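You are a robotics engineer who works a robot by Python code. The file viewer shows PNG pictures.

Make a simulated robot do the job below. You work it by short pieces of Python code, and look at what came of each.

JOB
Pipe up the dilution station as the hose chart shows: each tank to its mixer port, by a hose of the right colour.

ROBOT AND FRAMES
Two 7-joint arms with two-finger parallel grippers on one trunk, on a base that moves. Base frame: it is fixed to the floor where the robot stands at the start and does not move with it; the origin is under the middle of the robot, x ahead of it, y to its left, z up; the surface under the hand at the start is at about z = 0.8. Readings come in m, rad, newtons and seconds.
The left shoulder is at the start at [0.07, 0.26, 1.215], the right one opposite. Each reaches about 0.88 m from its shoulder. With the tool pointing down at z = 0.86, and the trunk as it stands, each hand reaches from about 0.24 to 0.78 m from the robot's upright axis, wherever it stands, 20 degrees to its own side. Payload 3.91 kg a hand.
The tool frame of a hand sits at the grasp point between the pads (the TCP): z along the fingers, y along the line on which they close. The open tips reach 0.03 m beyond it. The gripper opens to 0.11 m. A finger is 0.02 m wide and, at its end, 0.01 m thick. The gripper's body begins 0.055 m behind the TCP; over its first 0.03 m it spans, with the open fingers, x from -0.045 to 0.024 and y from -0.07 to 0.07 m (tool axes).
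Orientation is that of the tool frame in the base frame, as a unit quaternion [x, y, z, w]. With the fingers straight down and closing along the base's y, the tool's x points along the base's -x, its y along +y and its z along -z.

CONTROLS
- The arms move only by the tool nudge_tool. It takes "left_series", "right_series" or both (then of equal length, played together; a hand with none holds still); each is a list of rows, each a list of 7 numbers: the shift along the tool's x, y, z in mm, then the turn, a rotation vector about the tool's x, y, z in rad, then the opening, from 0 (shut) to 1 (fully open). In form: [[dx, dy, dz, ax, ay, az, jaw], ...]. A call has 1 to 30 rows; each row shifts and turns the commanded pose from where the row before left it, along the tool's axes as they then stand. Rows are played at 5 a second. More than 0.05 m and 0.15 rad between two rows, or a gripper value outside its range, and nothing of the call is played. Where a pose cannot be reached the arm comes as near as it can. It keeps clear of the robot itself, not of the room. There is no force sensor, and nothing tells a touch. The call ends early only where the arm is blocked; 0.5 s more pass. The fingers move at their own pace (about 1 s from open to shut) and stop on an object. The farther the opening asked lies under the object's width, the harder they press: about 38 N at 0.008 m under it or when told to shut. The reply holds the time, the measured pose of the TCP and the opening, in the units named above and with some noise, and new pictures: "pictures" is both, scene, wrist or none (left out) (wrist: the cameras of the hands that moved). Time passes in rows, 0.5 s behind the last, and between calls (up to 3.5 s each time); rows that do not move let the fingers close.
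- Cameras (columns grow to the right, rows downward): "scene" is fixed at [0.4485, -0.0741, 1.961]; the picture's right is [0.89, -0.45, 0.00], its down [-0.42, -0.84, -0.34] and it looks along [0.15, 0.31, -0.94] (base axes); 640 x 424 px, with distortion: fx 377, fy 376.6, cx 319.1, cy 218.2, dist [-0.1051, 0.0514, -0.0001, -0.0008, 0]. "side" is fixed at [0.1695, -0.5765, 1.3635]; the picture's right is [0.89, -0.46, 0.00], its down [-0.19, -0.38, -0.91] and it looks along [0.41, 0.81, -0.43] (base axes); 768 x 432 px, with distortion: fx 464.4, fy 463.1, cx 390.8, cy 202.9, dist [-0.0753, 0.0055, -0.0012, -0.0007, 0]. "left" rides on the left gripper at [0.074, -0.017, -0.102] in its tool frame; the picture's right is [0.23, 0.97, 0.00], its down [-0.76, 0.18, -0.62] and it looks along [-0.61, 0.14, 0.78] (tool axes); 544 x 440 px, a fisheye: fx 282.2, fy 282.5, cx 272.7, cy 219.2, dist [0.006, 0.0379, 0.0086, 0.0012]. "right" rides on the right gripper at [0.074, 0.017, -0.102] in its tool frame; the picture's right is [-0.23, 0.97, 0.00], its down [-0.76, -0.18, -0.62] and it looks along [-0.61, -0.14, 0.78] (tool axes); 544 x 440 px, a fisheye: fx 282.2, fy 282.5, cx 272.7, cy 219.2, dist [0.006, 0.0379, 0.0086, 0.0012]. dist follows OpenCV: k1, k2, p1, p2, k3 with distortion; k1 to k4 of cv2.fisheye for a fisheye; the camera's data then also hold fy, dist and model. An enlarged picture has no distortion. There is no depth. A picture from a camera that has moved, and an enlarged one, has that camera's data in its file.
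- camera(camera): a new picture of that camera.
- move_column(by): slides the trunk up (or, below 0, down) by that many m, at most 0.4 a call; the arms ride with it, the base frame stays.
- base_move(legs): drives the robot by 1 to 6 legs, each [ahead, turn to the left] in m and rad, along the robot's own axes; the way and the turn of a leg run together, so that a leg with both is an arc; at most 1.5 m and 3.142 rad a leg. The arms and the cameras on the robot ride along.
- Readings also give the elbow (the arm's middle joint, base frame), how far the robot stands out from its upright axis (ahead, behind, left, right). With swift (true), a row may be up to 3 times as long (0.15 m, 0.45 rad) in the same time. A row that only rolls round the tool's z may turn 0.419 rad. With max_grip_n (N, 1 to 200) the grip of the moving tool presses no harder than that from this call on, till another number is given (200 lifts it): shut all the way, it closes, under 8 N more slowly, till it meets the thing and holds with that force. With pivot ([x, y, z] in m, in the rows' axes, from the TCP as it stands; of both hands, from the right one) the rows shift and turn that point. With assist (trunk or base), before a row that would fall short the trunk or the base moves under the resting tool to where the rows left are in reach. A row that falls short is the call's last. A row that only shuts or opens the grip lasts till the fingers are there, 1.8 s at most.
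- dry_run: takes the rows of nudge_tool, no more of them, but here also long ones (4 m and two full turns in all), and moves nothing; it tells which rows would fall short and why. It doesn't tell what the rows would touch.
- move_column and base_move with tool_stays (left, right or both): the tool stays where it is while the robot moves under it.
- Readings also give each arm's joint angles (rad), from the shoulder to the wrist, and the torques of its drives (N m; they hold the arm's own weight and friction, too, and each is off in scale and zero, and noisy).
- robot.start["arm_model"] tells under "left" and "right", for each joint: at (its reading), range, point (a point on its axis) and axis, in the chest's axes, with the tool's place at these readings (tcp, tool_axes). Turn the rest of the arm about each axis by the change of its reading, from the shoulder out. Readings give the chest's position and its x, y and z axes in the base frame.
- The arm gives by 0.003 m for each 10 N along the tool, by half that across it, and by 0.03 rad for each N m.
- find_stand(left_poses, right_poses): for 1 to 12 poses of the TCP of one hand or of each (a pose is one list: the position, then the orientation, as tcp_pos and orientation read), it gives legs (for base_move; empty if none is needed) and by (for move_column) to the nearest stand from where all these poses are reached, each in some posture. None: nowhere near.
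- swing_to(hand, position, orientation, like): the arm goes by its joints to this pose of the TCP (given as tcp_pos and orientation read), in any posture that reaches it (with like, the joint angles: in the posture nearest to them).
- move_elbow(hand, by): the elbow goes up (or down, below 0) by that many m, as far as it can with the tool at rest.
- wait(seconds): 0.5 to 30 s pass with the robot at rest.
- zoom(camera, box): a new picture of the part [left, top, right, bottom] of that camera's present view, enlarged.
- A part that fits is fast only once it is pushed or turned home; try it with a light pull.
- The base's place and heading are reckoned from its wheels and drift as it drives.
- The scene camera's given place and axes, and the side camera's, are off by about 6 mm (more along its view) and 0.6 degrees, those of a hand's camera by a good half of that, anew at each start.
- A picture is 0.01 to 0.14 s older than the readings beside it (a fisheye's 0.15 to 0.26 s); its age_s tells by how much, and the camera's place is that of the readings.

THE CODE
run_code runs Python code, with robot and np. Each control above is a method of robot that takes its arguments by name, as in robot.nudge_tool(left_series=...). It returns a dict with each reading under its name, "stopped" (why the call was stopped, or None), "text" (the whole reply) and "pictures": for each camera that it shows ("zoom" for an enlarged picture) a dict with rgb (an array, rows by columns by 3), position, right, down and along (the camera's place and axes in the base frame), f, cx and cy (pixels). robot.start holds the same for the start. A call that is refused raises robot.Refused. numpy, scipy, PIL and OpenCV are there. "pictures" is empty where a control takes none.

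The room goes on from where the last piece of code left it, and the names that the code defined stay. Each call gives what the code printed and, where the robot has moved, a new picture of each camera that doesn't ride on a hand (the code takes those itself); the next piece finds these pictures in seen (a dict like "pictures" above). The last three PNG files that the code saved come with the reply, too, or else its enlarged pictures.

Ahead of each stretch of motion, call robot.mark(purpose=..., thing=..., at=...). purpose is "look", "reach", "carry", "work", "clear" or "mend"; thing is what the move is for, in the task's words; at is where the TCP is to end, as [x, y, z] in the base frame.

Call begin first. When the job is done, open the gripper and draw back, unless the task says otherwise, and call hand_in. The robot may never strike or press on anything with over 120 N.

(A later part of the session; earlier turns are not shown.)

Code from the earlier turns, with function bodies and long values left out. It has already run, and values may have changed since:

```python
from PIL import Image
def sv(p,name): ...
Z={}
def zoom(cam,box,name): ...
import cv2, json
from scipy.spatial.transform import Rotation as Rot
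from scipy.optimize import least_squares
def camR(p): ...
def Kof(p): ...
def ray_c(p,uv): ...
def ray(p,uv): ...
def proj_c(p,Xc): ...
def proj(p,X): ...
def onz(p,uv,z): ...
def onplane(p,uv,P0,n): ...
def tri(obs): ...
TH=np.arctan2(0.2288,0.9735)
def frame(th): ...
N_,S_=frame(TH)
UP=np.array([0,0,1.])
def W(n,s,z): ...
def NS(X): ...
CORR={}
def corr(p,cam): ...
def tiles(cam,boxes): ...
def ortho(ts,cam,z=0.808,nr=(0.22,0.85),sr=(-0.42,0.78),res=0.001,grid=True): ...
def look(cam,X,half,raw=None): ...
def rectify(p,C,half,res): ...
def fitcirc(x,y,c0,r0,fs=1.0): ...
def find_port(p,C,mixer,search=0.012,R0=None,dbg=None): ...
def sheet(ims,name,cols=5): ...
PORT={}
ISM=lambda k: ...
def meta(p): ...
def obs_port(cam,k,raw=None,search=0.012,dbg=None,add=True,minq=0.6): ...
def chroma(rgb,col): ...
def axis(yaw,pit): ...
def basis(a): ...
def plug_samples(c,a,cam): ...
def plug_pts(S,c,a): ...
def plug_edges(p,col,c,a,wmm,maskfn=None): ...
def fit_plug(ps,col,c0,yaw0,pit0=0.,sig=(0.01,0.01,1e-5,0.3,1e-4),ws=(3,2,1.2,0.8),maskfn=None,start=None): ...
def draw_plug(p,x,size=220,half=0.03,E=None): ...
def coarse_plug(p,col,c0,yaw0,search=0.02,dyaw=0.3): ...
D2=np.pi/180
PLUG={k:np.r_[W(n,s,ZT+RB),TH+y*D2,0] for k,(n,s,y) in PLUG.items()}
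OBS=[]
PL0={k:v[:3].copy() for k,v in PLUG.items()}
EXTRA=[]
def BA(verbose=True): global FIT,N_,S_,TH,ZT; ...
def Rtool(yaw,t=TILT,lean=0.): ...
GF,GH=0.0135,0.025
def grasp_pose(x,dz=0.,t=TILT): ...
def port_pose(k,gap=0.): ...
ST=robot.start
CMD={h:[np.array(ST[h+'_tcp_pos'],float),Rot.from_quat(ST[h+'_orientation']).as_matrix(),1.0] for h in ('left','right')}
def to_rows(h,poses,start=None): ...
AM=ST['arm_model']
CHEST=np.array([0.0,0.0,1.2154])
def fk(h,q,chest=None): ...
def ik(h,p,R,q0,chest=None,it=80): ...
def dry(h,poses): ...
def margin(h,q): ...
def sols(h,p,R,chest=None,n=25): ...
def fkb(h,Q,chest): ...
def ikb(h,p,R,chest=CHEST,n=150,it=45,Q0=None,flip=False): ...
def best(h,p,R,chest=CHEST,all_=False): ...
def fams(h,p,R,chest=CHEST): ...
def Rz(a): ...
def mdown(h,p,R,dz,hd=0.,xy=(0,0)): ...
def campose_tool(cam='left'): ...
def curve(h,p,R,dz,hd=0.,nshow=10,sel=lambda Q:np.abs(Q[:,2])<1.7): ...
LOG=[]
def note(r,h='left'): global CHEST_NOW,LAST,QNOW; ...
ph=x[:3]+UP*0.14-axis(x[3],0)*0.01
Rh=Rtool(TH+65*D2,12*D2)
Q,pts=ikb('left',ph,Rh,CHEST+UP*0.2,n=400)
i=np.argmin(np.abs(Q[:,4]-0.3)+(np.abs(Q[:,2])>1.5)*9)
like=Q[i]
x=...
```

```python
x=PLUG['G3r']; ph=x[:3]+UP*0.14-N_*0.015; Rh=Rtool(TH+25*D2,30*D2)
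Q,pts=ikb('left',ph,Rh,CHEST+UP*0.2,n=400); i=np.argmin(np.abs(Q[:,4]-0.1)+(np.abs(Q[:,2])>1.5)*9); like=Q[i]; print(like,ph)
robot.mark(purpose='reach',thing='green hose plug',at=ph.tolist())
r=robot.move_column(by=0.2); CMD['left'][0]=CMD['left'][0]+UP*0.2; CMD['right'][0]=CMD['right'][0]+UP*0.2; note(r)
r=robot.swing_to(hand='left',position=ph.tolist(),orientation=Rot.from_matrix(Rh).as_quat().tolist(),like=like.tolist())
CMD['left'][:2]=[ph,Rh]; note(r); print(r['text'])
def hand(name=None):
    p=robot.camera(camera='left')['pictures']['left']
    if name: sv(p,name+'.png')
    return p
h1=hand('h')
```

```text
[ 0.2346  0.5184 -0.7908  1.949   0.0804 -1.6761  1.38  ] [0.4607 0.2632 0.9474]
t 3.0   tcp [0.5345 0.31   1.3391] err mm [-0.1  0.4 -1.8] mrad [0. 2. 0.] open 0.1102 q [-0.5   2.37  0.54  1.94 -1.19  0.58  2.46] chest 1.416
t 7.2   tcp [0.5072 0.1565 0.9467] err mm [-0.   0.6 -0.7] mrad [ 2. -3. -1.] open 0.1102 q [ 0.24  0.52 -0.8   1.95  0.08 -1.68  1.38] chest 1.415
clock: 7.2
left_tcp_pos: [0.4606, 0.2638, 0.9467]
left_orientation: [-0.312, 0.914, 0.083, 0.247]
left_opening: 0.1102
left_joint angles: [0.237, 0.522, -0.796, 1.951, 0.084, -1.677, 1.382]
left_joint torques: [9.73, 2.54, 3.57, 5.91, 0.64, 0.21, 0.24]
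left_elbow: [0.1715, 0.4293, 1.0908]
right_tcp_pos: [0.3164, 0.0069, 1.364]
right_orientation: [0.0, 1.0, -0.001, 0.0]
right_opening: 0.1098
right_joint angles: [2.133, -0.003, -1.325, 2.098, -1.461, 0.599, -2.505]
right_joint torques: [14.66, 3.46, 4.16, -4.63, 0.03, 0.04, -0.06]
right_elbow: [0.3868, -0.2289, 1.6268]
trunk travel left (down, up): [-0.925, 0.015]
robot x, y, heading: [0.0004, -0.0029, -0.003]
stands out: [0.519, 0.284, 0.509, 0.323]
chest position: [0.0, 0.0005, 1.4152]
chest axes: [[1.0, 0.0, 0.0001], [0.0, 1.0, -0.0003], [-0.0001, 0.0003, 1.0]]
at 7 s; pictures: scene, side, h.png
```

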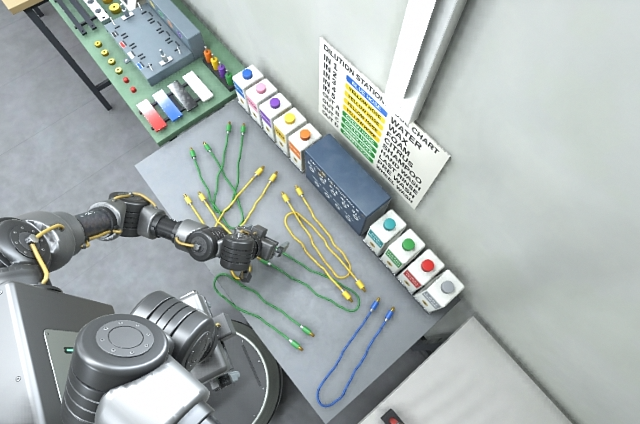

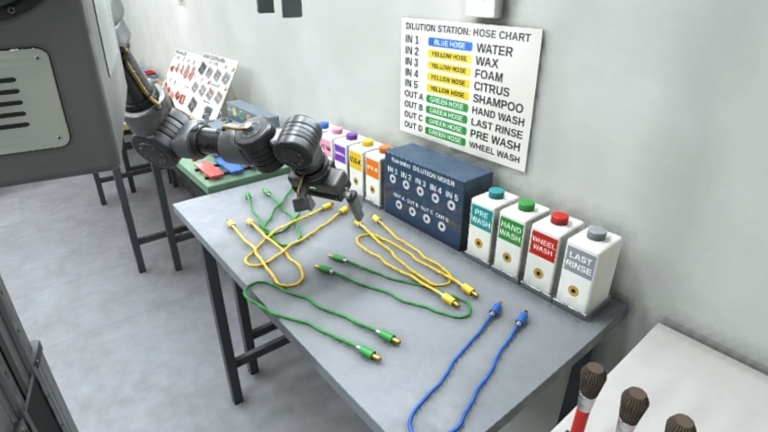

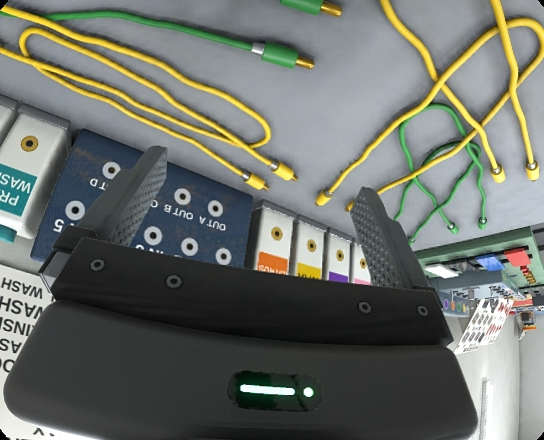

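```python
VIEWS={}
def inview(raw,X,cam='left',m=15):
    uv=proj(corr(raw,cam),X)[0]; h,w=raw['rgb'].shape[:2]; return m<uv[0]<w-m and m<uv[1]<h-m
def pmeta(p): return {a:b for a,b in p.items() if isinstance(a,str) and a!='rgb'}
def observe(view,raw,ports=(),plugs=(),cam='left',search=0.008,save=True):
    VIEWS[view]=(pmeta(raw),LAST,[CMD['left'][0].copy(),CMD['left'][1].copy()]); d1=[]
    for k in ports:
        if not inview(raw,PORT[k],cam): continue
        try: X,r,q,o=obs_port(cam,k,raw,search,d1,add=False)
        except Exception as e: continue
        ok=q>0.8 and abs(r-(0.0121 if ISM(k) else 0.0107))<0.0005
        if ok: o['view']=view; OBS.append(o); print(k,np.round(NS(X-PORT[k])[1:]*1e3,1),round(r*1e3,2),end=' | ')
        else: d1.pop()
    for k in plugs:
        x=PLUG[k]
        if not inview(raw,x[:3],cam): continue
        try:
            p=look(cam,x[:3],0.04,raw); pc=corr(p,cam); q,c,yw=coarse_plug(pc,k[0],x[:3],x[3],0.012,0.1); y,inf=fit_plug([pc],k[0],c,yw)
        except Exception as e: continue
        if inf['inl']/inf['tot']>0.7:
            OBS.append(dict(cam=cam,p=pmeta(p),k=k,uv=proj(pc,y[:3])[0],q=1,view=view)); d1.append(draw_plug(pc,y,220,0.04)); print(k,np.round(NS(y[:3]-x[:3])[:2]*1e3,1),round((y[3]-x[3])/D2,1),end=' | ')
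    print()
    if d1 and save: sheet(d1,'obs.png',6)
def camtool(raw,p,R): return R.T@(raw['position']-p),R.T@camR(raw)
print(camtool(h1,ph,Rh)); print(camtool(h1,np.array(LAST['left_tcp_pos']),Rot.from_quat(LAST['left_orientation']).as_matrix())[0])
observe('h1',h1,PORT,PLUG)
BA()
```

```text
(array([ 0.0743, -0.0169, -0.1016]), array([[ 0.228 , -0.7606, -0.6079],
       [ 0.9737,  0.1791,  0.1411],
       [ 0.0016, -0.624 ,  0.7814]]))
[ 0.0738 -0.0176 -0.1026]
IN1 [0.9 1.7] 11.93 | IN2 [1.2 1.8] 11.93 | IN3 [1.4 1.8] 11.89 | IN5 [2.  1.9] 11.91 | A [0.9 2.2] 11.93 | B [1.2 2.2] 11.92 | CITRUS [-0.1  2. ] 10.68 | WAX [-0.8  1.9] 10.64 | SHAMPOO [-1.4  1.8] 10.63 | FOAM [-2.4  1.7] 10.6 | PRE [2.3 2.3] 10.78 | G1r [3.2 2.4] 0.9 | Y2r [3.5 2.7] -1.2 | 
scene rot mrad [-0.3 10.9  0.5] pos mm [ 1.6  4.6 -1.6] +- [1.2 1.3 1.8 1.8 1.6 3.8] rms mm 0.08
side rot mrad [ 0.2  3.1 -4.7] pos mm [-1.9 -2.6  8.7] +- [0.7 1.6 1.1 1.9 1.7 3.9] rms mm 0.08
left rot mrad [-3.9 -1.7  3. ] pos mm [ 3.1 -0.8 -4.7] +- [1.3 1.4 1.3 1.7 1.6 1.6] rms mm 0.05
right rot mrad [-4.5  1.5  1.9] pos mm [ 1.9  1.1 -4.4] +- [1.8 1.7 1.6 1.9 1.9 1.8] rms mm 0.09
ZT 0.8033 +-0.0022 TH 12.564 +-0.103 cost 40.5 nobs 117
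IN1 [0.7575 0.2543 0.9117]; IN5 [0.7575 0.0479 0.9117]; A [0.7575 0.2285 0.847 ]; D [0.7575 0.0737 0.847 ]; CITRUS [0.7575 0.3408 0.8519]; WATER [0.7575 0.6505 0.8519]; PRE [ 0.7575 -0.0394  0.8519]; LAST [ 0.7575 -0.2715  0.8519]; 
+- [0.8896 1.5687 1.9974]
at 7 s; pictures: obs.png
```

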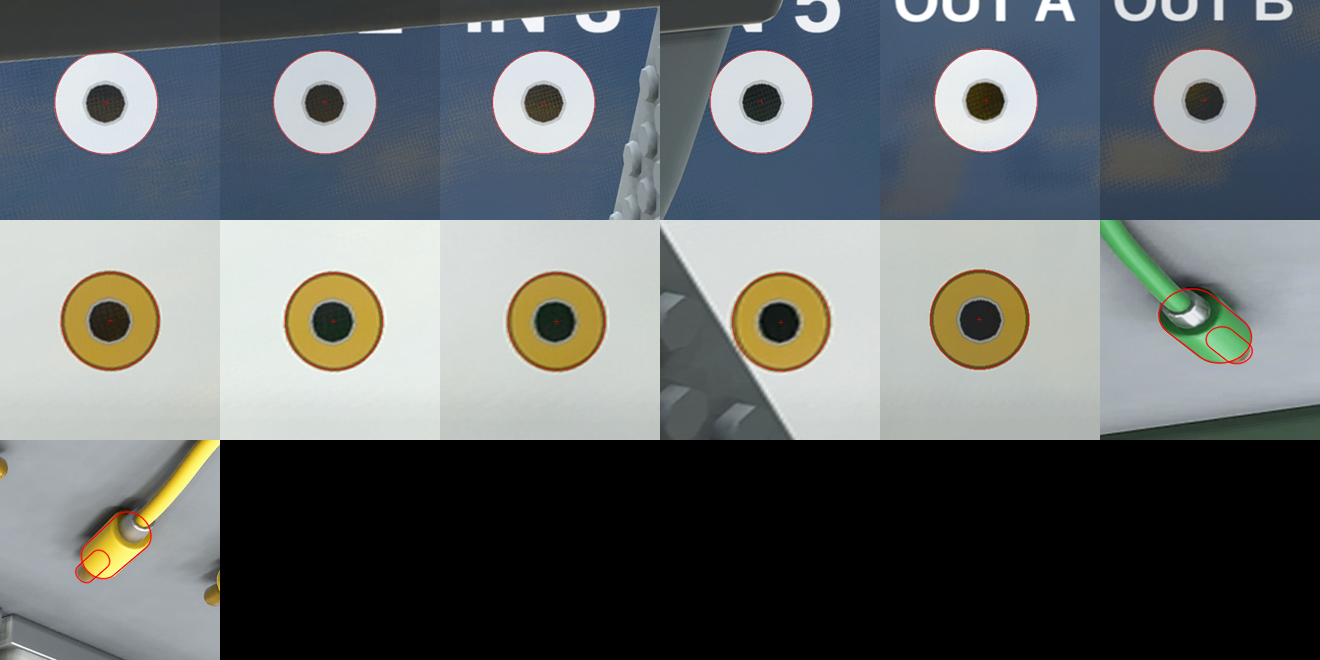

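```python
def aim(pc,X,half,size=420,up=UP):
    """virtual pinhole picture aimed at X, from a corrected pinhole picture"""
    o=np.array(pc['position']); z=np.array(X)-o; d=np.linalg.norm(z); z/=d; x=np.cross(z,up); x/=np.linalg.norm(x); y=np.cross(z,x)
    v=dict(position=o,right=x,down=y,along=z,f=size/2/(half/d),cx=(size-1)/2,cy=(size-1)/2)
    H=Kof(pc)@camR(pc).T@camR(v)@np.linalg.inv(Kof(v))
    v['rgb']=cv2.warpPerspective(pc['rgb'],H,(size,size),flags=cv2.INTER_CUBIC|cv2.WARP_INVERSE_MAP); return v
FZ={}
for nm,box in (('m',[135,135,185,205]),('p',[335,175,395,245])):
    FZ[nm]=robot.zoom(camera='left',box=box)['pictures']['zoom']; im=FZ[nm]['rgb']
    im=np.clip((im.astype(float)-60)*2.0,0,255).astype(np.uint8)
    Image.fromarray(im).resize((1088,1088),Image.BICUBIC).save('f'+nm+'.png')
```

```text
at 7 s; pictures: fm.png, fp.png
```

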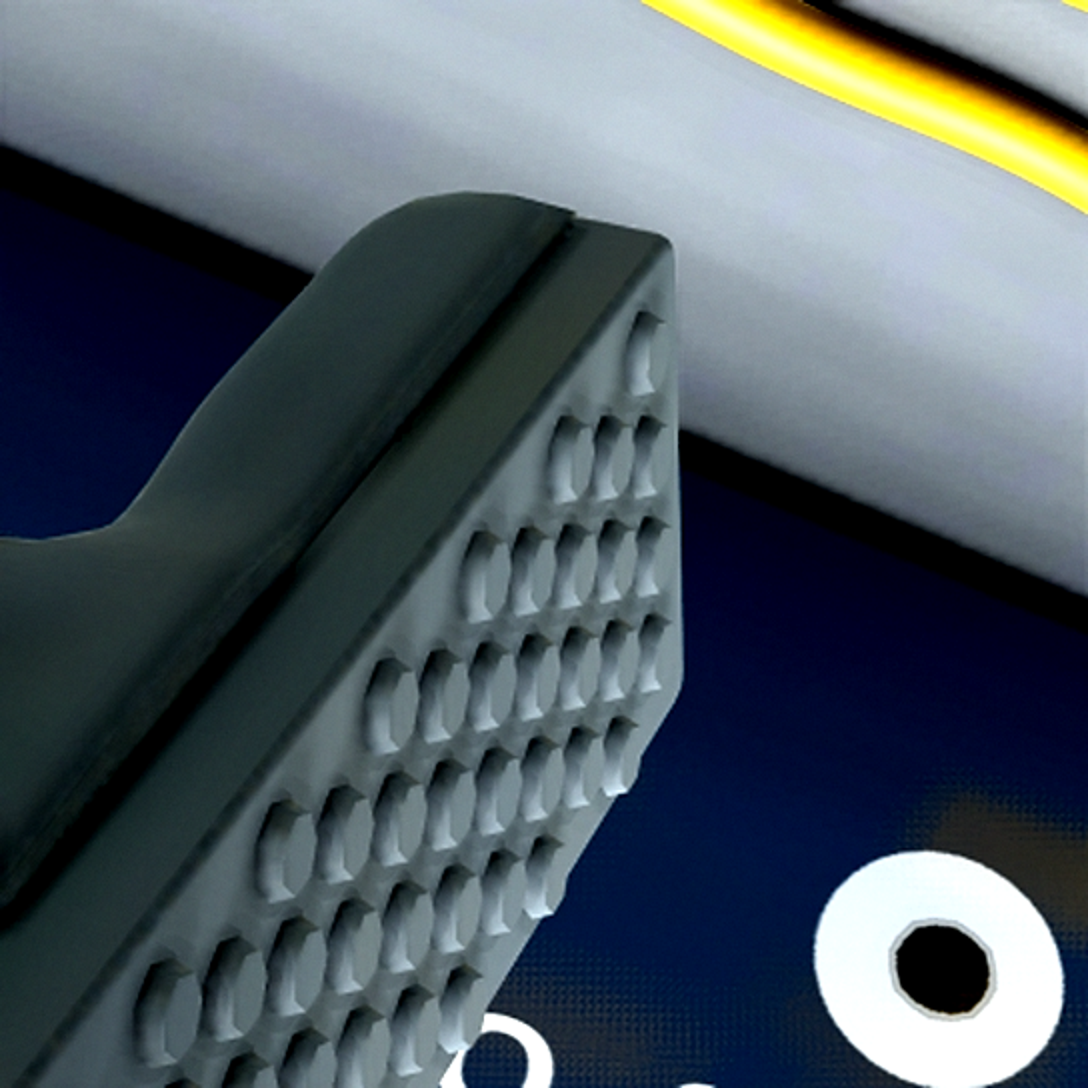

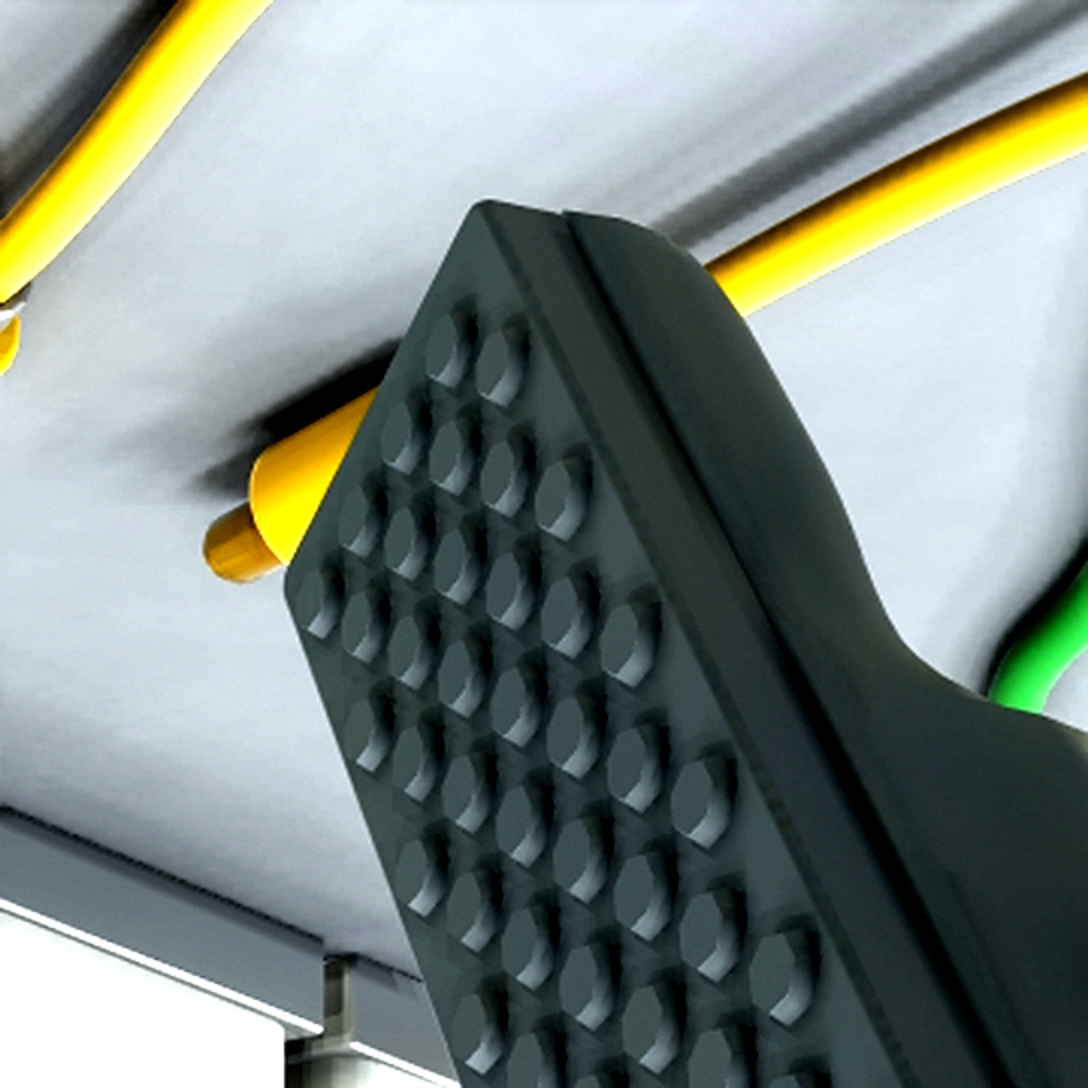

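```python
pr=robot.camera(camera='right')['pictures']['right']; sv(pr,'r.png')
for k in ('position','right','down','along'): print(k,pr[k],Z['right0'][k],h1[k],FZ['m'][k])
print([ (l['right_tcp_pos'],l['right_orientation'],l['chest position']) for l in LOG])
print(repr(LAST['left_tcp_pos']),repr(LAST['left_orientation']),repr(h1['position'].tolist()))
```

```text
position [0.2414 0.0254 1.4659] [0.2428 0.0231 1.2667] [0.3799 0.1795 0.9983] [0.3799 0.1795 0.9983]
right [ 0.2277  0.9738 -0.0008] [ 0.2264  0.9741 -0.    ] [-0.7506  0.6507 -0.1154] [-0.7506  0.6507 -0.1154]
down [ 0.7617 -0.1776  0.6232] [ 0.7618 -0.1771  0.6231] [0.165  0.3536 0.9208] [0.165  0.3536 0.9208]
along [ 0.6066 -0.1426 -0.7821] [ 0.607  -0.141  -0.7822] [ 0.6399  0.672  -0.3728] [ 0.6399  0.672  -0.3728]
[([0.3165, 0.0073, 1.3638], [0.0, 1.0, -0.001, -0.001], [0.0013, 0.0011, 1.416]), ([0.3164, 0.0069, 1.364], [0.0, 1.0, -0.001, 0.0], [0.0, 0.0005, 1.4152])]
[0.4606, 0.2638, 0.9467] [-0.312, 0.914, 0.083, 0.247] [0.3799, 0.1795, 0.9983]
at 7 s; pictures: r.png
```

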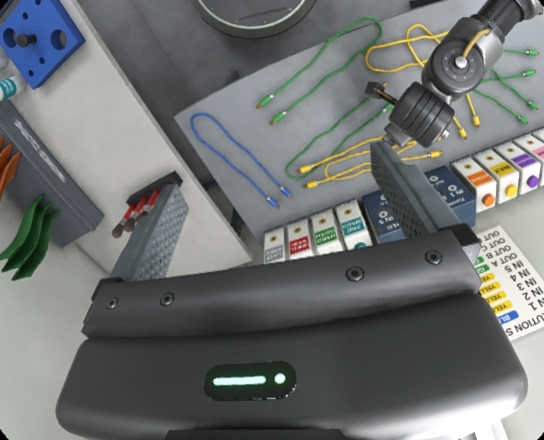

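```python
CT=np.array([0.0738,-0.0173,-0.1018]); al=np.array([-0.6066,0.1422,0.7822]); al/=np.linalg.norm(al); rt=np.array([0.2282,0.9736,0]); rt-=al*(rt@al); rt/=np.linalg.norm(rt); CR=np.c_[rt,np.cross(al,rt),al]
def fuse(raw,rd,cmd=None,wc=0.25):
    R1=Rot.from_quat(rd['left_orientation']); R2=Rot.from_matrix(camR(raw)@CR.T); R=Rot.concatenate([R1,R2]).mean().as_matrix()
    p=(np.array(rd['left_tcp_pos'])+np.array(raw['position'])-R@CT)/2
    return p,R
def setpose(pic,p,R):
    pic['position']=p+R@CT; pic['right'],pic['down'],pic['along']=(R@CR).T; return pic
def hand(name=None):
    raw=robot.camera(camera='left')['pictures']['left']; p,R=fuse(raw,LAST); raw['tcp']=(p,R); setpose(raw,p,R)
    if name: Image.fromarray(raw['rgb'][::-1,::-1]).save(name+'.png')
    return raw
_look=look
def look(cam,X,half,raw=None):
    p=_look(cam,X,half,raw)
    if cam=='left' and 'tcp' in raw: setpose(p,*raw['tcp'])
    return p
P0=fuse(Z['left0'],ST); P0=(0.6*P0[0]+0.4*np.array([0.4538,0.4188,1.1408]),P0[1]); P1=fuse(h1,LAST)
for o in OBS:
    if o['view']=='left0': setpose(o['p'],*P0)
    if o['view']=='h1': setpose(o['p'],*P1)
h1['tcp']=P1; setpose(h1,*P1)
FC=[('m',(673,237),1,-1),('m',(682,690),-1,-1),('p',(480,198),1,1),('p',(283,585),-1,1)]
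FD=np.array([ray_c(FZ[n],((u+.5)/2-.5,(v+.5)/2-.5))[0] for n,(u,v),_,_ in FC])
def fing(c,w,y,z):
    X=np.array([[sx*w,sy*y,z] for _,_,sx,sy in FC]); Xc=Rot.from_rotvec(c[:3]).inv().apply((X-CT)@CR-c[3:])
    return (Xc[:,:2]-FD[:,:2]/FD[:,2:]*Xc[:,2:]).ravel()
c0=np.r_[CORR['left']]
s=least_squares(lambda v:np.r_[fing(v[:6],*v[6:])/0.0001,(v[:3]-c0[:3])/0.0015,(v[7]-0.0556)/0.0004,(v[8]-0.03)/0.0003],np.r_[c0,0.009,0.0555,0.03],x_scale=1e-3)
print(s.x*1e3,s.fun)
print('tool-frame shift',CR@s.x[3:6]*1e3,'BA',CR@c0[3:]*1e3)
```

```text
[-3.8448 -1.6938  2.8878  4.7963 -2.0548 -5.1188  9.6829 55.5997 30.    ] [-0.0375  0.1649  0.0233 -0.1049  0.1712 -0.0949 -0.157   0.0349  0.0283  0.0192 -0.0677 -0.0008  0.    ]
tool-frame shift [ 5.7645  3.575  -2.7237] BA [ 4.162   2.2183 -3.2042]
at 7 s; pictures: none, as the robot has not moved
```

```python
def fing_res(C):
    n0=np.array([0.0097,0.0556,0.030]); sg=np.array([0.001,0.0004,0.0004]); r=fing(C[2],*n0)/0.00008
    J=np.array([(fing(C[2],*(n0+sg*e))/0.00008-r) for e in np.eye(3)]).T; d=-np.linalg.solve(J.T@J+np.eye(3),J.T@r)
    return np.r_[r+J@d,d]
EXTRA[:]=[fing_res]; SPOSE=(0.0008,0.0004)
def see_plug(cam,k,x,raw=None,search=0.012,dyaw=0.1,free=False,half=0.04):
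    p=look(cam,x[:3],half+search,raw); pc=corr(p,cam); c=x[:3]; yw=x[3]
    v=aim(pc,c,half+search,480,up=UP if cam!='scene' else N_)
    if search>0: q,c,yw=coarse_plug(v,k[0],c,yw,search,dyaw)
    y,inf=fit_plug([v],k[0],c,yw,x[4],sig=(0.01,0.01,1e-5,0.3,0.08 if free else 1e-4))
    return y,inf,v,p,pc
def observe(view,raw,ports=(),plugs=(),cam='left',search=0.008,save=True):
    VIEWS[view]=(pmeta(raw),LAST,[CMD['left'][0].copy(),CMD['left'][1].copy()]); d1=[]
    OBS[:]=[o for o in OBS if o['view']!=view]
    for k in ports:
        if not inview(raw,PORT[k],cam): continue
        try: X,r,q,o=obs_port(cam,k,raw,search,d1,add=False)
        except Exception as e: continue
        ok=q>0.8 and abs(r-(0.012 if ISM(k) else 0.0107))<0.0005
        if ok: o['view']=view; OBS.append(o); print(k,np.round(NS(X-PORT[k])[1:]*1e3,1),round(r*1e3,2),end=' | ')
        else: d1.pop()
    for k in plugs:
        x=PLUG[k]
        if not inview(raw,x[:3],cam): continue
        try: y,inf,v,p,pc=see_plug(cam,k,x,raw)
        except Exception as e: continue
        if inf['inl']/inf['tot']>0.65:
            OBS.append(dict(cam=cam,p=pmeta(p),k=k,uv=proj(pc,y[:3])[0],q=1,view=view)); d1.append(draw_plug(v,y,220,0.03)); print(k,np.round(NS(y[:3]-x[:3])[:2]*1e3,1),round((y[3]-x[3])/D2,1),end=' | ')
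    print()
    if d1 and save: sheet(d1,'obs.png',6)
def upd():
    for k in PLUG:
        if k in PL0: PLUG[k][:3]=PL0[k]
BA(False); upd()
observe('h1',h1,PORT,PLUG); BA(); upd()
from scipy.interpolate import PchipInterpolator
def path(wps,step=0.03,astep=0.13,start=None,ease=True):
    """wps: (pos, R, jaw). smooth rows through them"""
    s0=start or CMD['left']; P=np.array([s0[0]]+[w[0] for w in wps]); Rs=[s0[1]]+[w[1] for w in wps]; J=[s0[2]]+[w[2] for w in wps]
    seg=[max(np.linalg.norm(P[i+1]-P[i])/(wps[i][3] if len(wps[i])>3 else step),Rot.from_matrix(Rs[i].T@Rs[i+1]).magnitude()/astep,0.6) for i in range(len(wps))]
    T=np.r_[0,np.cumsum(seg)]; Pn=NS(P); f=PchipInterpolator(T,Pn)
    for n in range(int(np.ceil(T[-1])),200):
        out=[]
        for t in np.linspace(0,T[-1],n+1)[1:]:
            i=min(np.searchsorted(T,t,side='left')-1,len(wps)-1); i=max(i,0); u=(t-T[i])/(T[i+1]-T[i])
            out.append((W(*f(t)),Rs[i]@Rot.from_rotvec(u*Rot.from_matrix(Rs[i].T@Rs[i+1]).as_rotvec()).as_matrix(),J[i]+(J[i+1]-J[i])*u))
        rows=np.array(to_rows('left',out,s0))
        if np.linalg.norm(rows[:,:3],axis=1).max()<49 and np.linalg.norm(rows[:,3:6],axis=1).max()<0.148: return out
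JO=0.33
x=PLUG['G3r']; pg,Rg=grasp_pose(x)
pa=path([(pg+UP*0.06,Rtool(TH+65*D2,22*D2),0.6),(pg+UP*0.025,Rtool(x[3],26*D2),JO),(pg,Rg,JO,0.012)])
print(len(pa),dry('left',pa)['text'])
p1,R1=port_pose('PRE',0.04)
pb=path([(pg+UP*0.03,Rtool(x[3]-10*D2,26*D2),0),(pg+UP*0.07+N_*0.03-S_*0.03,Rtool(TH+50*D2),0),(p1+UP*0.03-N_*0.04,R1,0),(p1,R1,0)],start=pa[-1],step=0.045)
print(len(pb),dry('left',(pa+pb)[1::2])['text'])
```

```text
IN1 [ 0.2 -0.3] 12.05 | IN2 [ 0.2 -0.3] 12.05 | IN3 [ 0.2 -0.3] 11.99 | IN5 [ 0.2 -0.3] 12.0 | A [ 0.1 -0.3] 12.03 | B [ 0.2 -0.2] 12.04 | CITRUS [-0.  -0.3] 10.79 | WAX [-0.  -0.4] 10.78 | SHAMPOO [-0.3 -0.5] 10.74 | FOAM [-0.4 -0.5] 10.74 | PRE [ 0.2 -0.2] 10.86 | G1f [-0.2 -1.9] -1.3 | G1r [-0.3 -1.8] 0.8 | Y1r [ 0.3 -0.9] 0.1 | Y2r [-0.6 -0.6] -1.1 | Y3r [-0.6  0.1] 0.9 | G3r [-0.7 -0.3] -0.9 | 
scene rot mrad [-0.  10.9  0.3] pos mm [ 0.9  4.6 -5.1] +- [1.2 1.3 1.  1.6 1.4 2.6] rms mm 0.08
side rot mrad [ 0.4  3.  -5. ] pos mm [-2.6 -1.3  5.1] +- [0.7 1.  0.8 1.2 0.8 2.6] rms mm 0.08
left rot mrad [-3.4 -1.2  3.1] pos mm [ 4.7 -2.  -4.9] +- [1.  1.  0.6 0.2 0.3 0.9] rms mm 0.08
right rot mrad [-4.6  1.9  1.7] pos mm [ 1.2 -0.4 -5.6] +- [1.7 1.5 1.2 1.2 1.1 1.3] rms mm 0.09
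ZT 0.8011 +-0.0007 TH 12.574 +-0.059 cost 50.2 nobs 121
IN1 [0.758  0.2561 0.9101]; IN5 [0.758  0.0487 0.9101]; A [0.758  0.2301 0.8451]; D [0.758  0.0746 0.8451]; CITRUS [0.758 0.343 0.85 ]; WATER [0.758  0.6542 0.85  ]; PRE [ 0.758 -0.039  0.85 ]; LAST [ 0.758  -0.2723  0.85  ]; 
+- [0.688  0.4677 0.6434]
14 every row is in reach
17 every row is in reach
at 7 s; pictures: scene, side, obs.png
```

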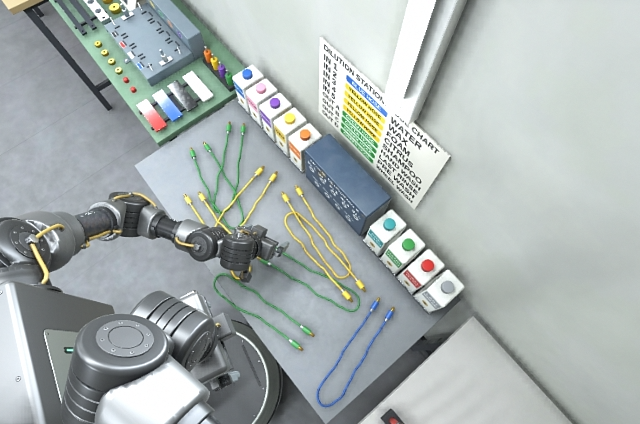

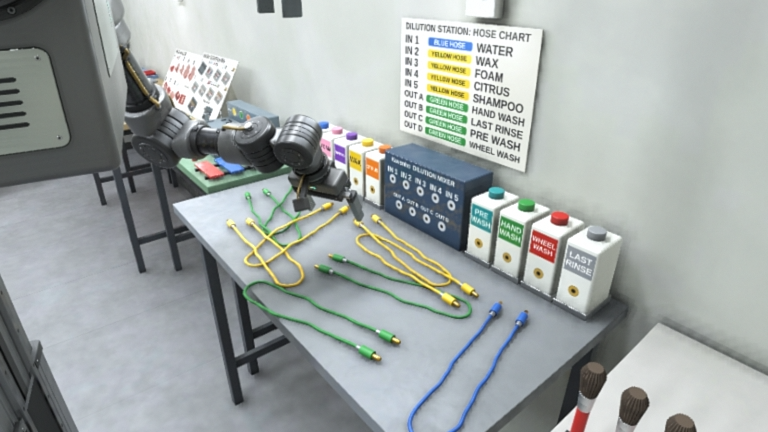

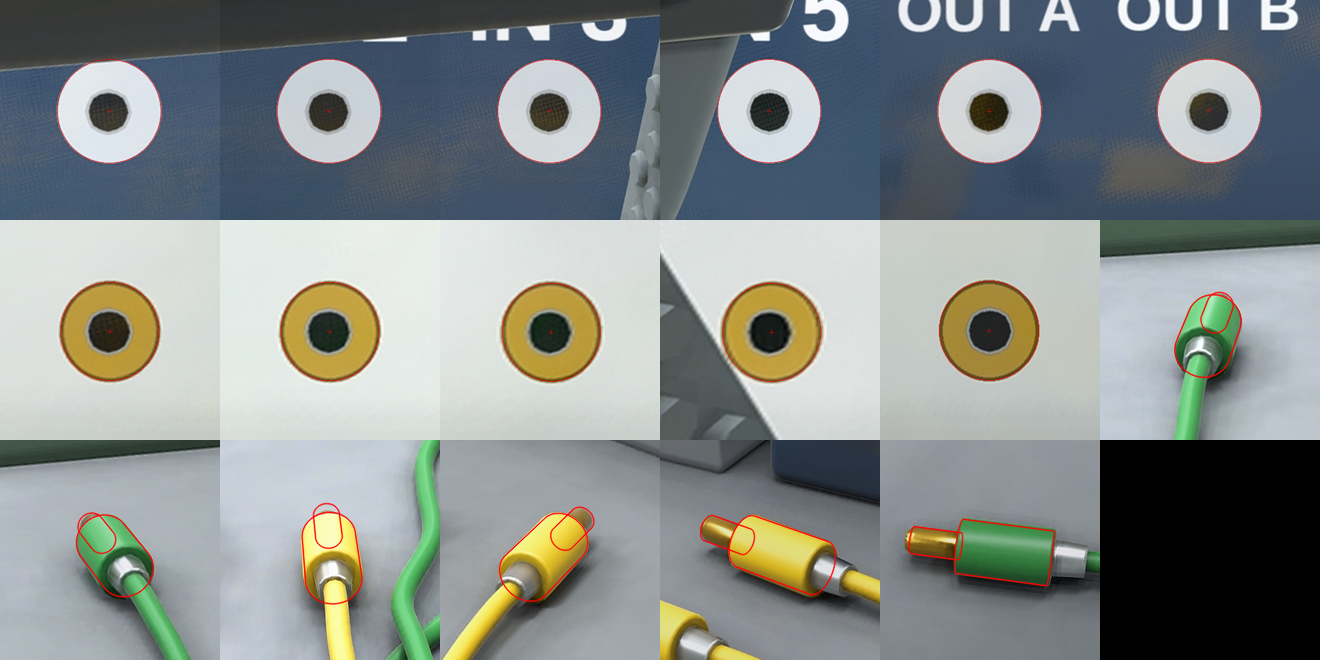

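```python
GH=0.0245
def go(poses,**kw):
    for i in range(0,len(poses),30):
        ch=poses[i:i+30]; r=robot.nudge_tool(left_series=to_rows('left',ch),pictures='none',**kw)
        CMD['left']=[np.array(ch[-1][0]),ch[-1][1],ch[-1][2]]; note(r)
        if r['stopped'] or 'short' in r['text']: print(r['text'][:600]); return r
    return r
x=PLUG['G3r']; pg,Rg=grasp_pose(x)
robot.mark(purpose='reach',thing='green hose plug',at=pg.tolist())
r=go(path([(pg+UP*0.06,Rtool(TH+65*D2,22*D2),0.6),(pg+UP*0.025,Rtool(x[3],27*D2),JO)]))
print(r['text'])
h2=hand('h')
print(NS(h2['tcp'][0]-CMD['left'][0])*1e3)
observe('h2',h2,PORT,PLUG); BA(); upd()
```

```text
t 10.0   tcp [0.5253 0.1464 0.8578] err mm [ 0.3 -0.7 -0.3] mrad [-2.  1.  2.] open 0.0361 q [ 0.44  0.14 -0.68  1.14  0.56 -1.9   2.1 ] chest 1.416
clock: 10.0
left_tcp_pos: [0.4808, 0.2572, 0.8578]
left_orientation: [0.857, -0.459, -0.206, -0.109]
left_opening: 0.0361
left_joint angles: [0.438, 0.141, -0.682, 1.143, 0.557, -1.904, 2.105]
left_joint torques: [14.68, -1.31, 2.17, 5.83, 0.65, -0.34, 0.22]
left_elbow: [0.2509, 0.2909, 1.084]
right_tcp_pos: [0.3178, 0.0051, 1.3641]
right_orientation: [0.0, 1.0, -0.001, 0.0]
right_opening: 0.1098
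right_joint angles: [2.133, -0.003, -1.325, 2.098, -1.461, 0.599, -2.505]
right_joint torques: [14.73, 3.03, 4.13, -4.69, 0.05, 0.08, -0.1]
right_elbow: [0.3868, -0.2289, 1.6268]
left joints allow a turn about the tool's z of: [2.443, -1.571]
trunk travel left (down, up): [-0.925, 0.015]
robot x, y, heading: [0.0004, -0.0029, -0.003]
stands out: [0.585, 0.284, 0.374, 0.323]
chest position: [0.0008, -0.0004, 1.4156]
chest axes: [[1.0, 0.0, -0.0005], [0.0, 1.0, 0.0002], [0.0005, -0.0002, 1.0]]
[-0.1805 -0.7344 -0.4787]
Y3f [-14.9   2.5] 4.5 | G3r [ 1.1 -5.6] 5.2 | G3f [ 4.9 -9.1] 5.5 | 
scene rot mrad [-0.5 10.9  0.5] pos mm [ 0.9  5.  -8.5] +- [1.1 1.3 1.  1.6 1.4 2.3] rms mm 0.09
side rot mrad [ 0.3  3.1 -4.8] pos mm [-2.7 -1.1  1.4] +- [0.7 1.  0.8 1.2 0.8 2.3] rms mm 0.07
left rot mrad [-2.9 -1.2  3.3] pos mm [ 4.7 -1.8 -6.1] +- [1.  1.  0.6 0.2 0.3 0.7] rms mm 1.52
right rot mrad [-4.8  1.8  1.8] pos mm [-0.5 -0.7 -7.1] +- [1.7 1.5 1.2 1.1 1.1 1.1] rms mm 0.09
ZT 0.8010 +-0.0007 TH 12.568 +-0.059 cost 156.2 nobs 124
IN1 [0.7577 0.2557 0.9101]; IN5 [0.7577 0.0478 0.9101]; A [0.7577 0.2296 0.8449]; D [0.7577 0.0737 0.8449]; CITRUS [0.7577 0.3428 0.8499]; WATER [0.7577 0.6548 0.8499]; PRE [ 0.7577 -0.0402  0.8499]; LAST [ 0.7577 -0.2741  0.8499]; 
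+- [0.6384 0.4119 0.6083]
at 10 s; pictures: scene, side, h.png, obs.png
```

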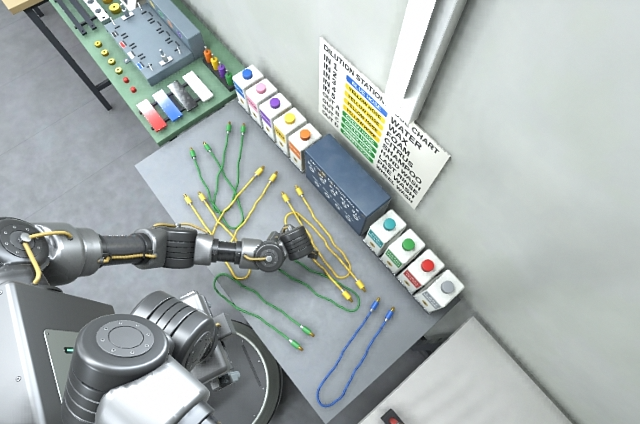

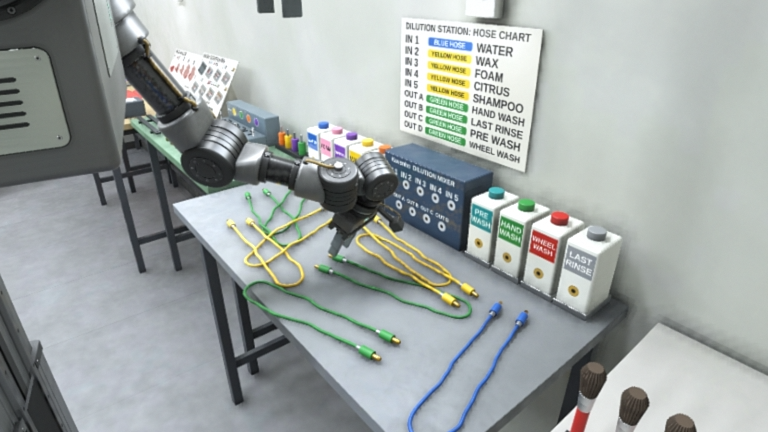

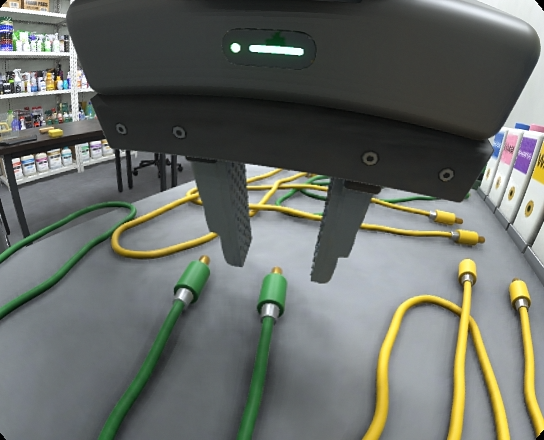

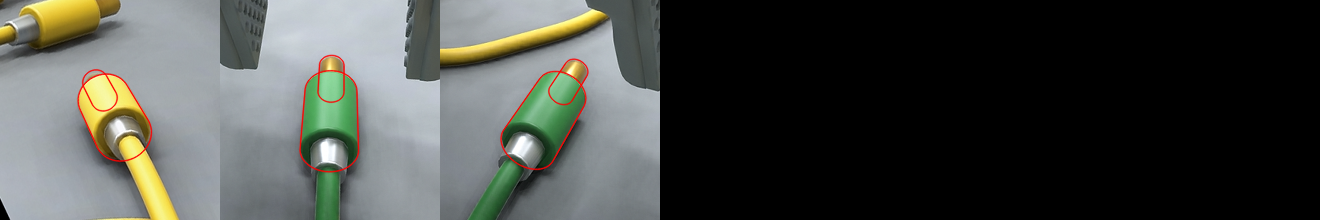

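```python
OBS[:]=[o for o in OBS if o['view']!='h2']; BA(False); upd()
h2b=hand('h'); print(h2b['age_s'],h2['age_s'],h2b['position'],h2['position'],np.abs(h2b['rgb'].astype(int)-h2['rgb']).mean())
print(NS(h2b['tcp'][0]-CMD['left'][0])*1e3)
observe('h2',h2b,PORT,PLUG)
```

```text
0.257 0.257 [0.557  0.1737 0.9149] [0.557  0.1737 0.9149] 6.22555007798574
[-0.1805 -0.7344 -0.4787]
Y3f [-14.9   2.6] 4.5 | G3r [ 1.1 -5.6] 5.2 | G3f [ 4.9 -9.1] 5.5 |
at 10 s; pictures: h.png, obs.png
```

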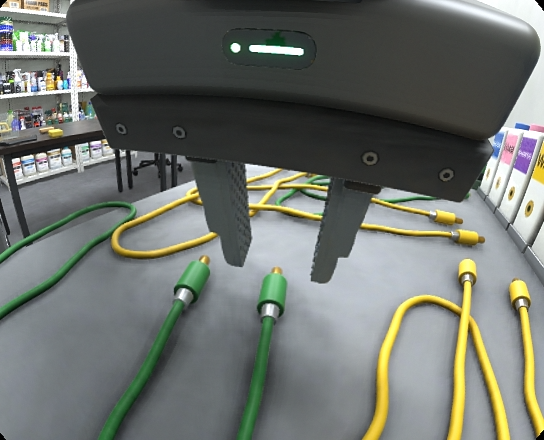

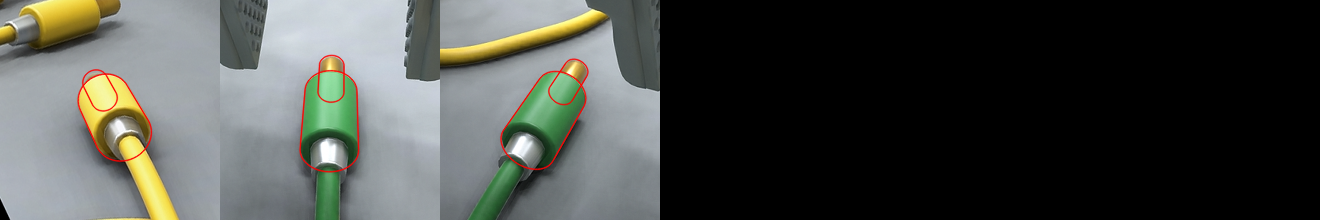

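```python
r=robot.wait(seconds=0.5); note(r)
h2=hand('h'); print(NS(h2['tcp'][0]-CMD['left'][0])*1e3)
observe('h2',h2,PORT,PLUG); BA(); upd()
print({k:np.round(v*1e3,1) for k,v in FIT['V'].items()})
```

```text
t 10.5   tcp [0.5251 0.1467 0.8582] err mm [ 0.1 -0.4  0.1] mrad [-1.  2.  2.] open 0.0361 q [ 0.44  0.14 -0.68  1.15  0.56 -1.9   2.1 ] chest 1.416
[ 0.101  -0.2683 -0.2243]
WATER [-0.7 -0.8] 10.68 | G2r [-0.9 -5.3] -1.4 | Y2l [-0.5 -3.9] 0.9 | Y2r [-0.6 -2.8] -1.3 | Y3f [-0.6 -1.7] -0.5 | G3r [ 0.3 -0.5] -1.0 | G3f [ 1.1 -0.4] 0.5 | 
scene rot mrad [ 0.2 10.9  0.3] pos mm [ 1.   4.9 -6.6] +- [1.1 1.2 1.  1.5 1.4 2.1] rms mm 0.08
side rot mrad [ 0.5  3.1 -5. ] pos mm [-2.6 -1.   3.6] +- [0.6 1.  0.7 1.1 0.8 2. ] rms mm 0.08
left rot mrad [-3.5 -1.2  3.1] pos mm [ 4.7 -2.  -5.3] +- [0.8 0.9 0.5 0.2 0.3 0.6] rms mm 0.08
right rot mrad [-4.5  1.6  1.7] pos mm [ 0.9 -0.4 -6.1] +- [1.7 1.4 1.2 1.  1.1 1. ] rms mm 0.08
ZT 0.8007 +-0.0005 TH 12.567 +-0.057 cost 55.6 nobs 128
IN1 [0.7583 0.2563 0.9098]; IN5 [0.7583 0.0485 0.9098]; A [0.7583 0.2303 0.8447]; D [0.7583 0.0745 0.8447]; CITRUS [0.7584 0.3433 0.8497]; WATER [0.7584 0.6551 0.8497]; PRE [ 0.7584 -0.0393  0.8497]; LAST [ 0.7584 -0.2729  0.8497]; 
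+- [0.4888 0.3847 0.4749]
{'h1': array([-0.1,  0.5,  0.6, -0.3, -0.1, -0.2]), 'h2': array([-0.1,  0.3, -0.2,  0.1,  0.3, -0.3]), 'left0': array([ 0.1, -0.6, -0.1,  0.5, -0.2,  0.4]), 'right0': array([-0.1,  0.1,  0.1,  0. , -0. , -0.1])}
at 10 s; pictures: scene, side, h.png, obs.png
```

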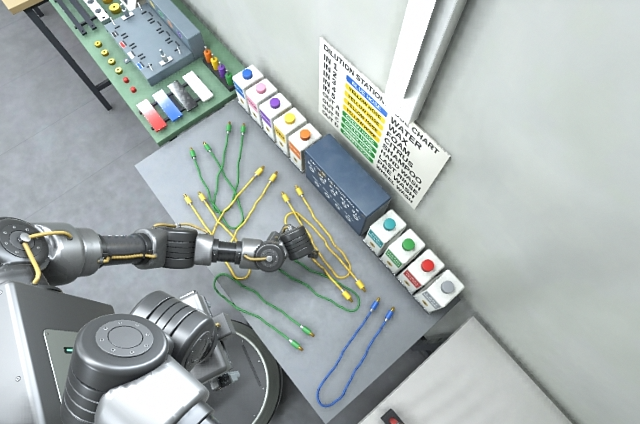

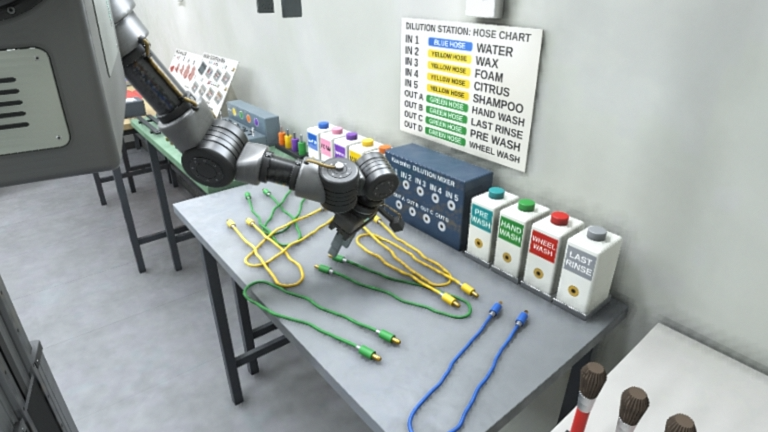

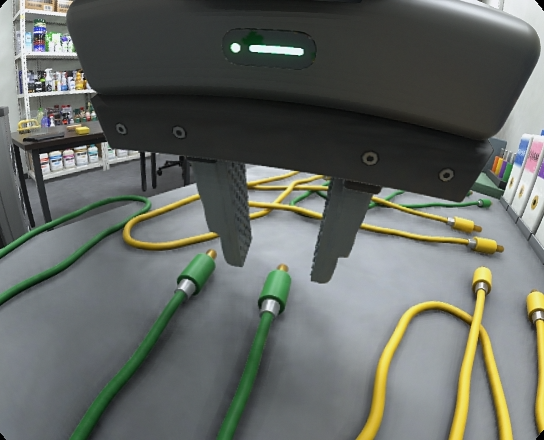

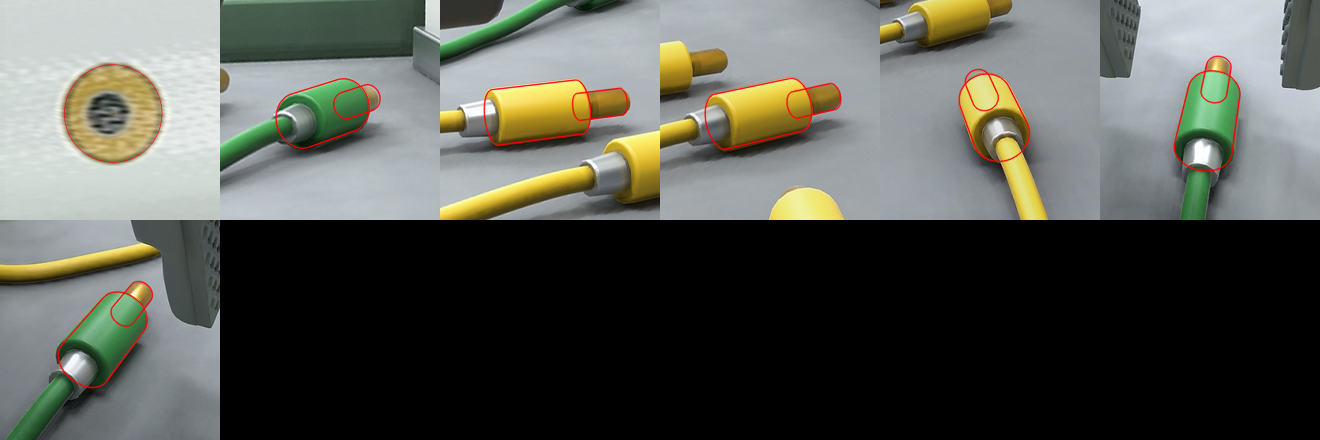

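```python
def path(wps,step=0.04,astep=0.135,start=None,settle=0,ein=1.5,eout=2.0):
    """wps: (pos, R, jaw[, step]). smooth rows through them, easing in and out"""
    s0=start or CMD['left']; P=np.array([s0[0]]+[w[0] for w in wps]); Rs=[s0[1]]+[w[1] for w in wps]; J=[s0[2]]+[w[2] for w in wps]
    seg=[max(np.linalg.norm(P[i+1]-P[i])/(wps[i][3] if len(wps[i])>3 else step),Rot.from_matrix(Rs[i].T@Rs[i+1]).magnitude()/astep,0.6) for i in range(len(wps))]
    T=np.r_[0,np.cumsum(seg)]; f=PchipInterpolator(T,NS(P))
    for n in range(int(np.ceil(T[-1]+0.8)),200):
        k=np.arange(n); v=np.minimum(1,np.minimum((k+1)/(ein+.5),(n-k)/(eout+.5))); ts=np.cumsum(v)/v.sum()*T[-1]; out=[]
        for t in ts:
            t=min(t,T[-1]); i=int(np.clip(np.searchsorted(T,t)-1,0,len(wps)-1)); u=(t-T[i])/(T[i+1]-T[i])
            out.append((W(*f(t)),Rs[i]@Rot.from_rotvec(u*Rot.from_matrix(Rs[i].T@Rs[i+1]).as_rotvec()).as_matrix(),float(np.clip(J[i]+(J[i+1]-J[i])*u,0,1))))
        rows=np.array(to_rows('left',out,s0))
        if np.linalg.norm(rows[:,:3],axis=1).max()<49 and np.linalg.norm(rows[:,3:6],axis=1).max()<0.148: return out+[out[-1]]*settle
x=PLUG['G3r']; pg,Rg=grasp_pose(x)
pa=path([(pg,Rg,JO,0.012)],settle=1); pa.append((pg,Rg,0.))
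r=go(pa)
hg=hand('h')
def inhand(raw,col,x0=None,sig=(0.002,0.001,0.001,0.03,0.04),extra=()):
    """plug pose from the hand picture; returns centre and axis in the tool frame"""
    p,R=raw['tcp']
    if x0 is None: c=p+R@CH0; a=R@AH0
    else: c=p+R@x0[0]; a=R@x0[1]
    z=corr(look('left',c+a*0.005,0.03,raw),'left'); v=aim(z,c+a*0.005,0.03,480)
    y,inf=fit_plug([v]+list(extra),col,c,np.arctan2(a[1],a[0]),np.arcsin(a[2]),sig=sig,ws=(2.5,1.5,1.0,0.6))
    return R.T@(y[:3]-p),R.T@axis(*y[3:]),y,inf,v
R0_=Rtool(0); CH0=R0_.T@np.array([GF,0,-GH]); AH0=R0_.T@np.array([1.,0,0])
def showhand(ch,ah): 
    c=R0_@ch; a=R0_@ah; return 'ahead %.1f left %.1f below %.1f mm, yaw %.1f pitch %.1f deg'%(c[0]*1e3,c[1]*1e3,-c[2]*1e3,np.arctan2(a[1],a[0])/D2,np.arcsin(a[2])/D2)
ch,ah,y,inf,v=inhand(hg,'G'); print(showhand(ch,ah),inf['inl'],inf['n'],inf['tot'],inf['med']); Image.fromarray(draw_plug(v,y,700,0.028,inf['E'][0])).save('a.png')
```

```text
t 12.2   tcp [0.5257 0.1482 0.8331] err mm [0.8 1.1 0.4] mrad [0. 5. 1.] open 0.014 q [ 0.46  0.1  -0.68  0.99  0.54 -1.82  2.12] chest 1.416
ahead 11.9 left -0.1 below 24.7 mm, yaw 0.1 pitch 2.3 deg 53 58 69 -0.04228379054105737
at 12 s; pictures: scene, side, h.png, a.png
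```

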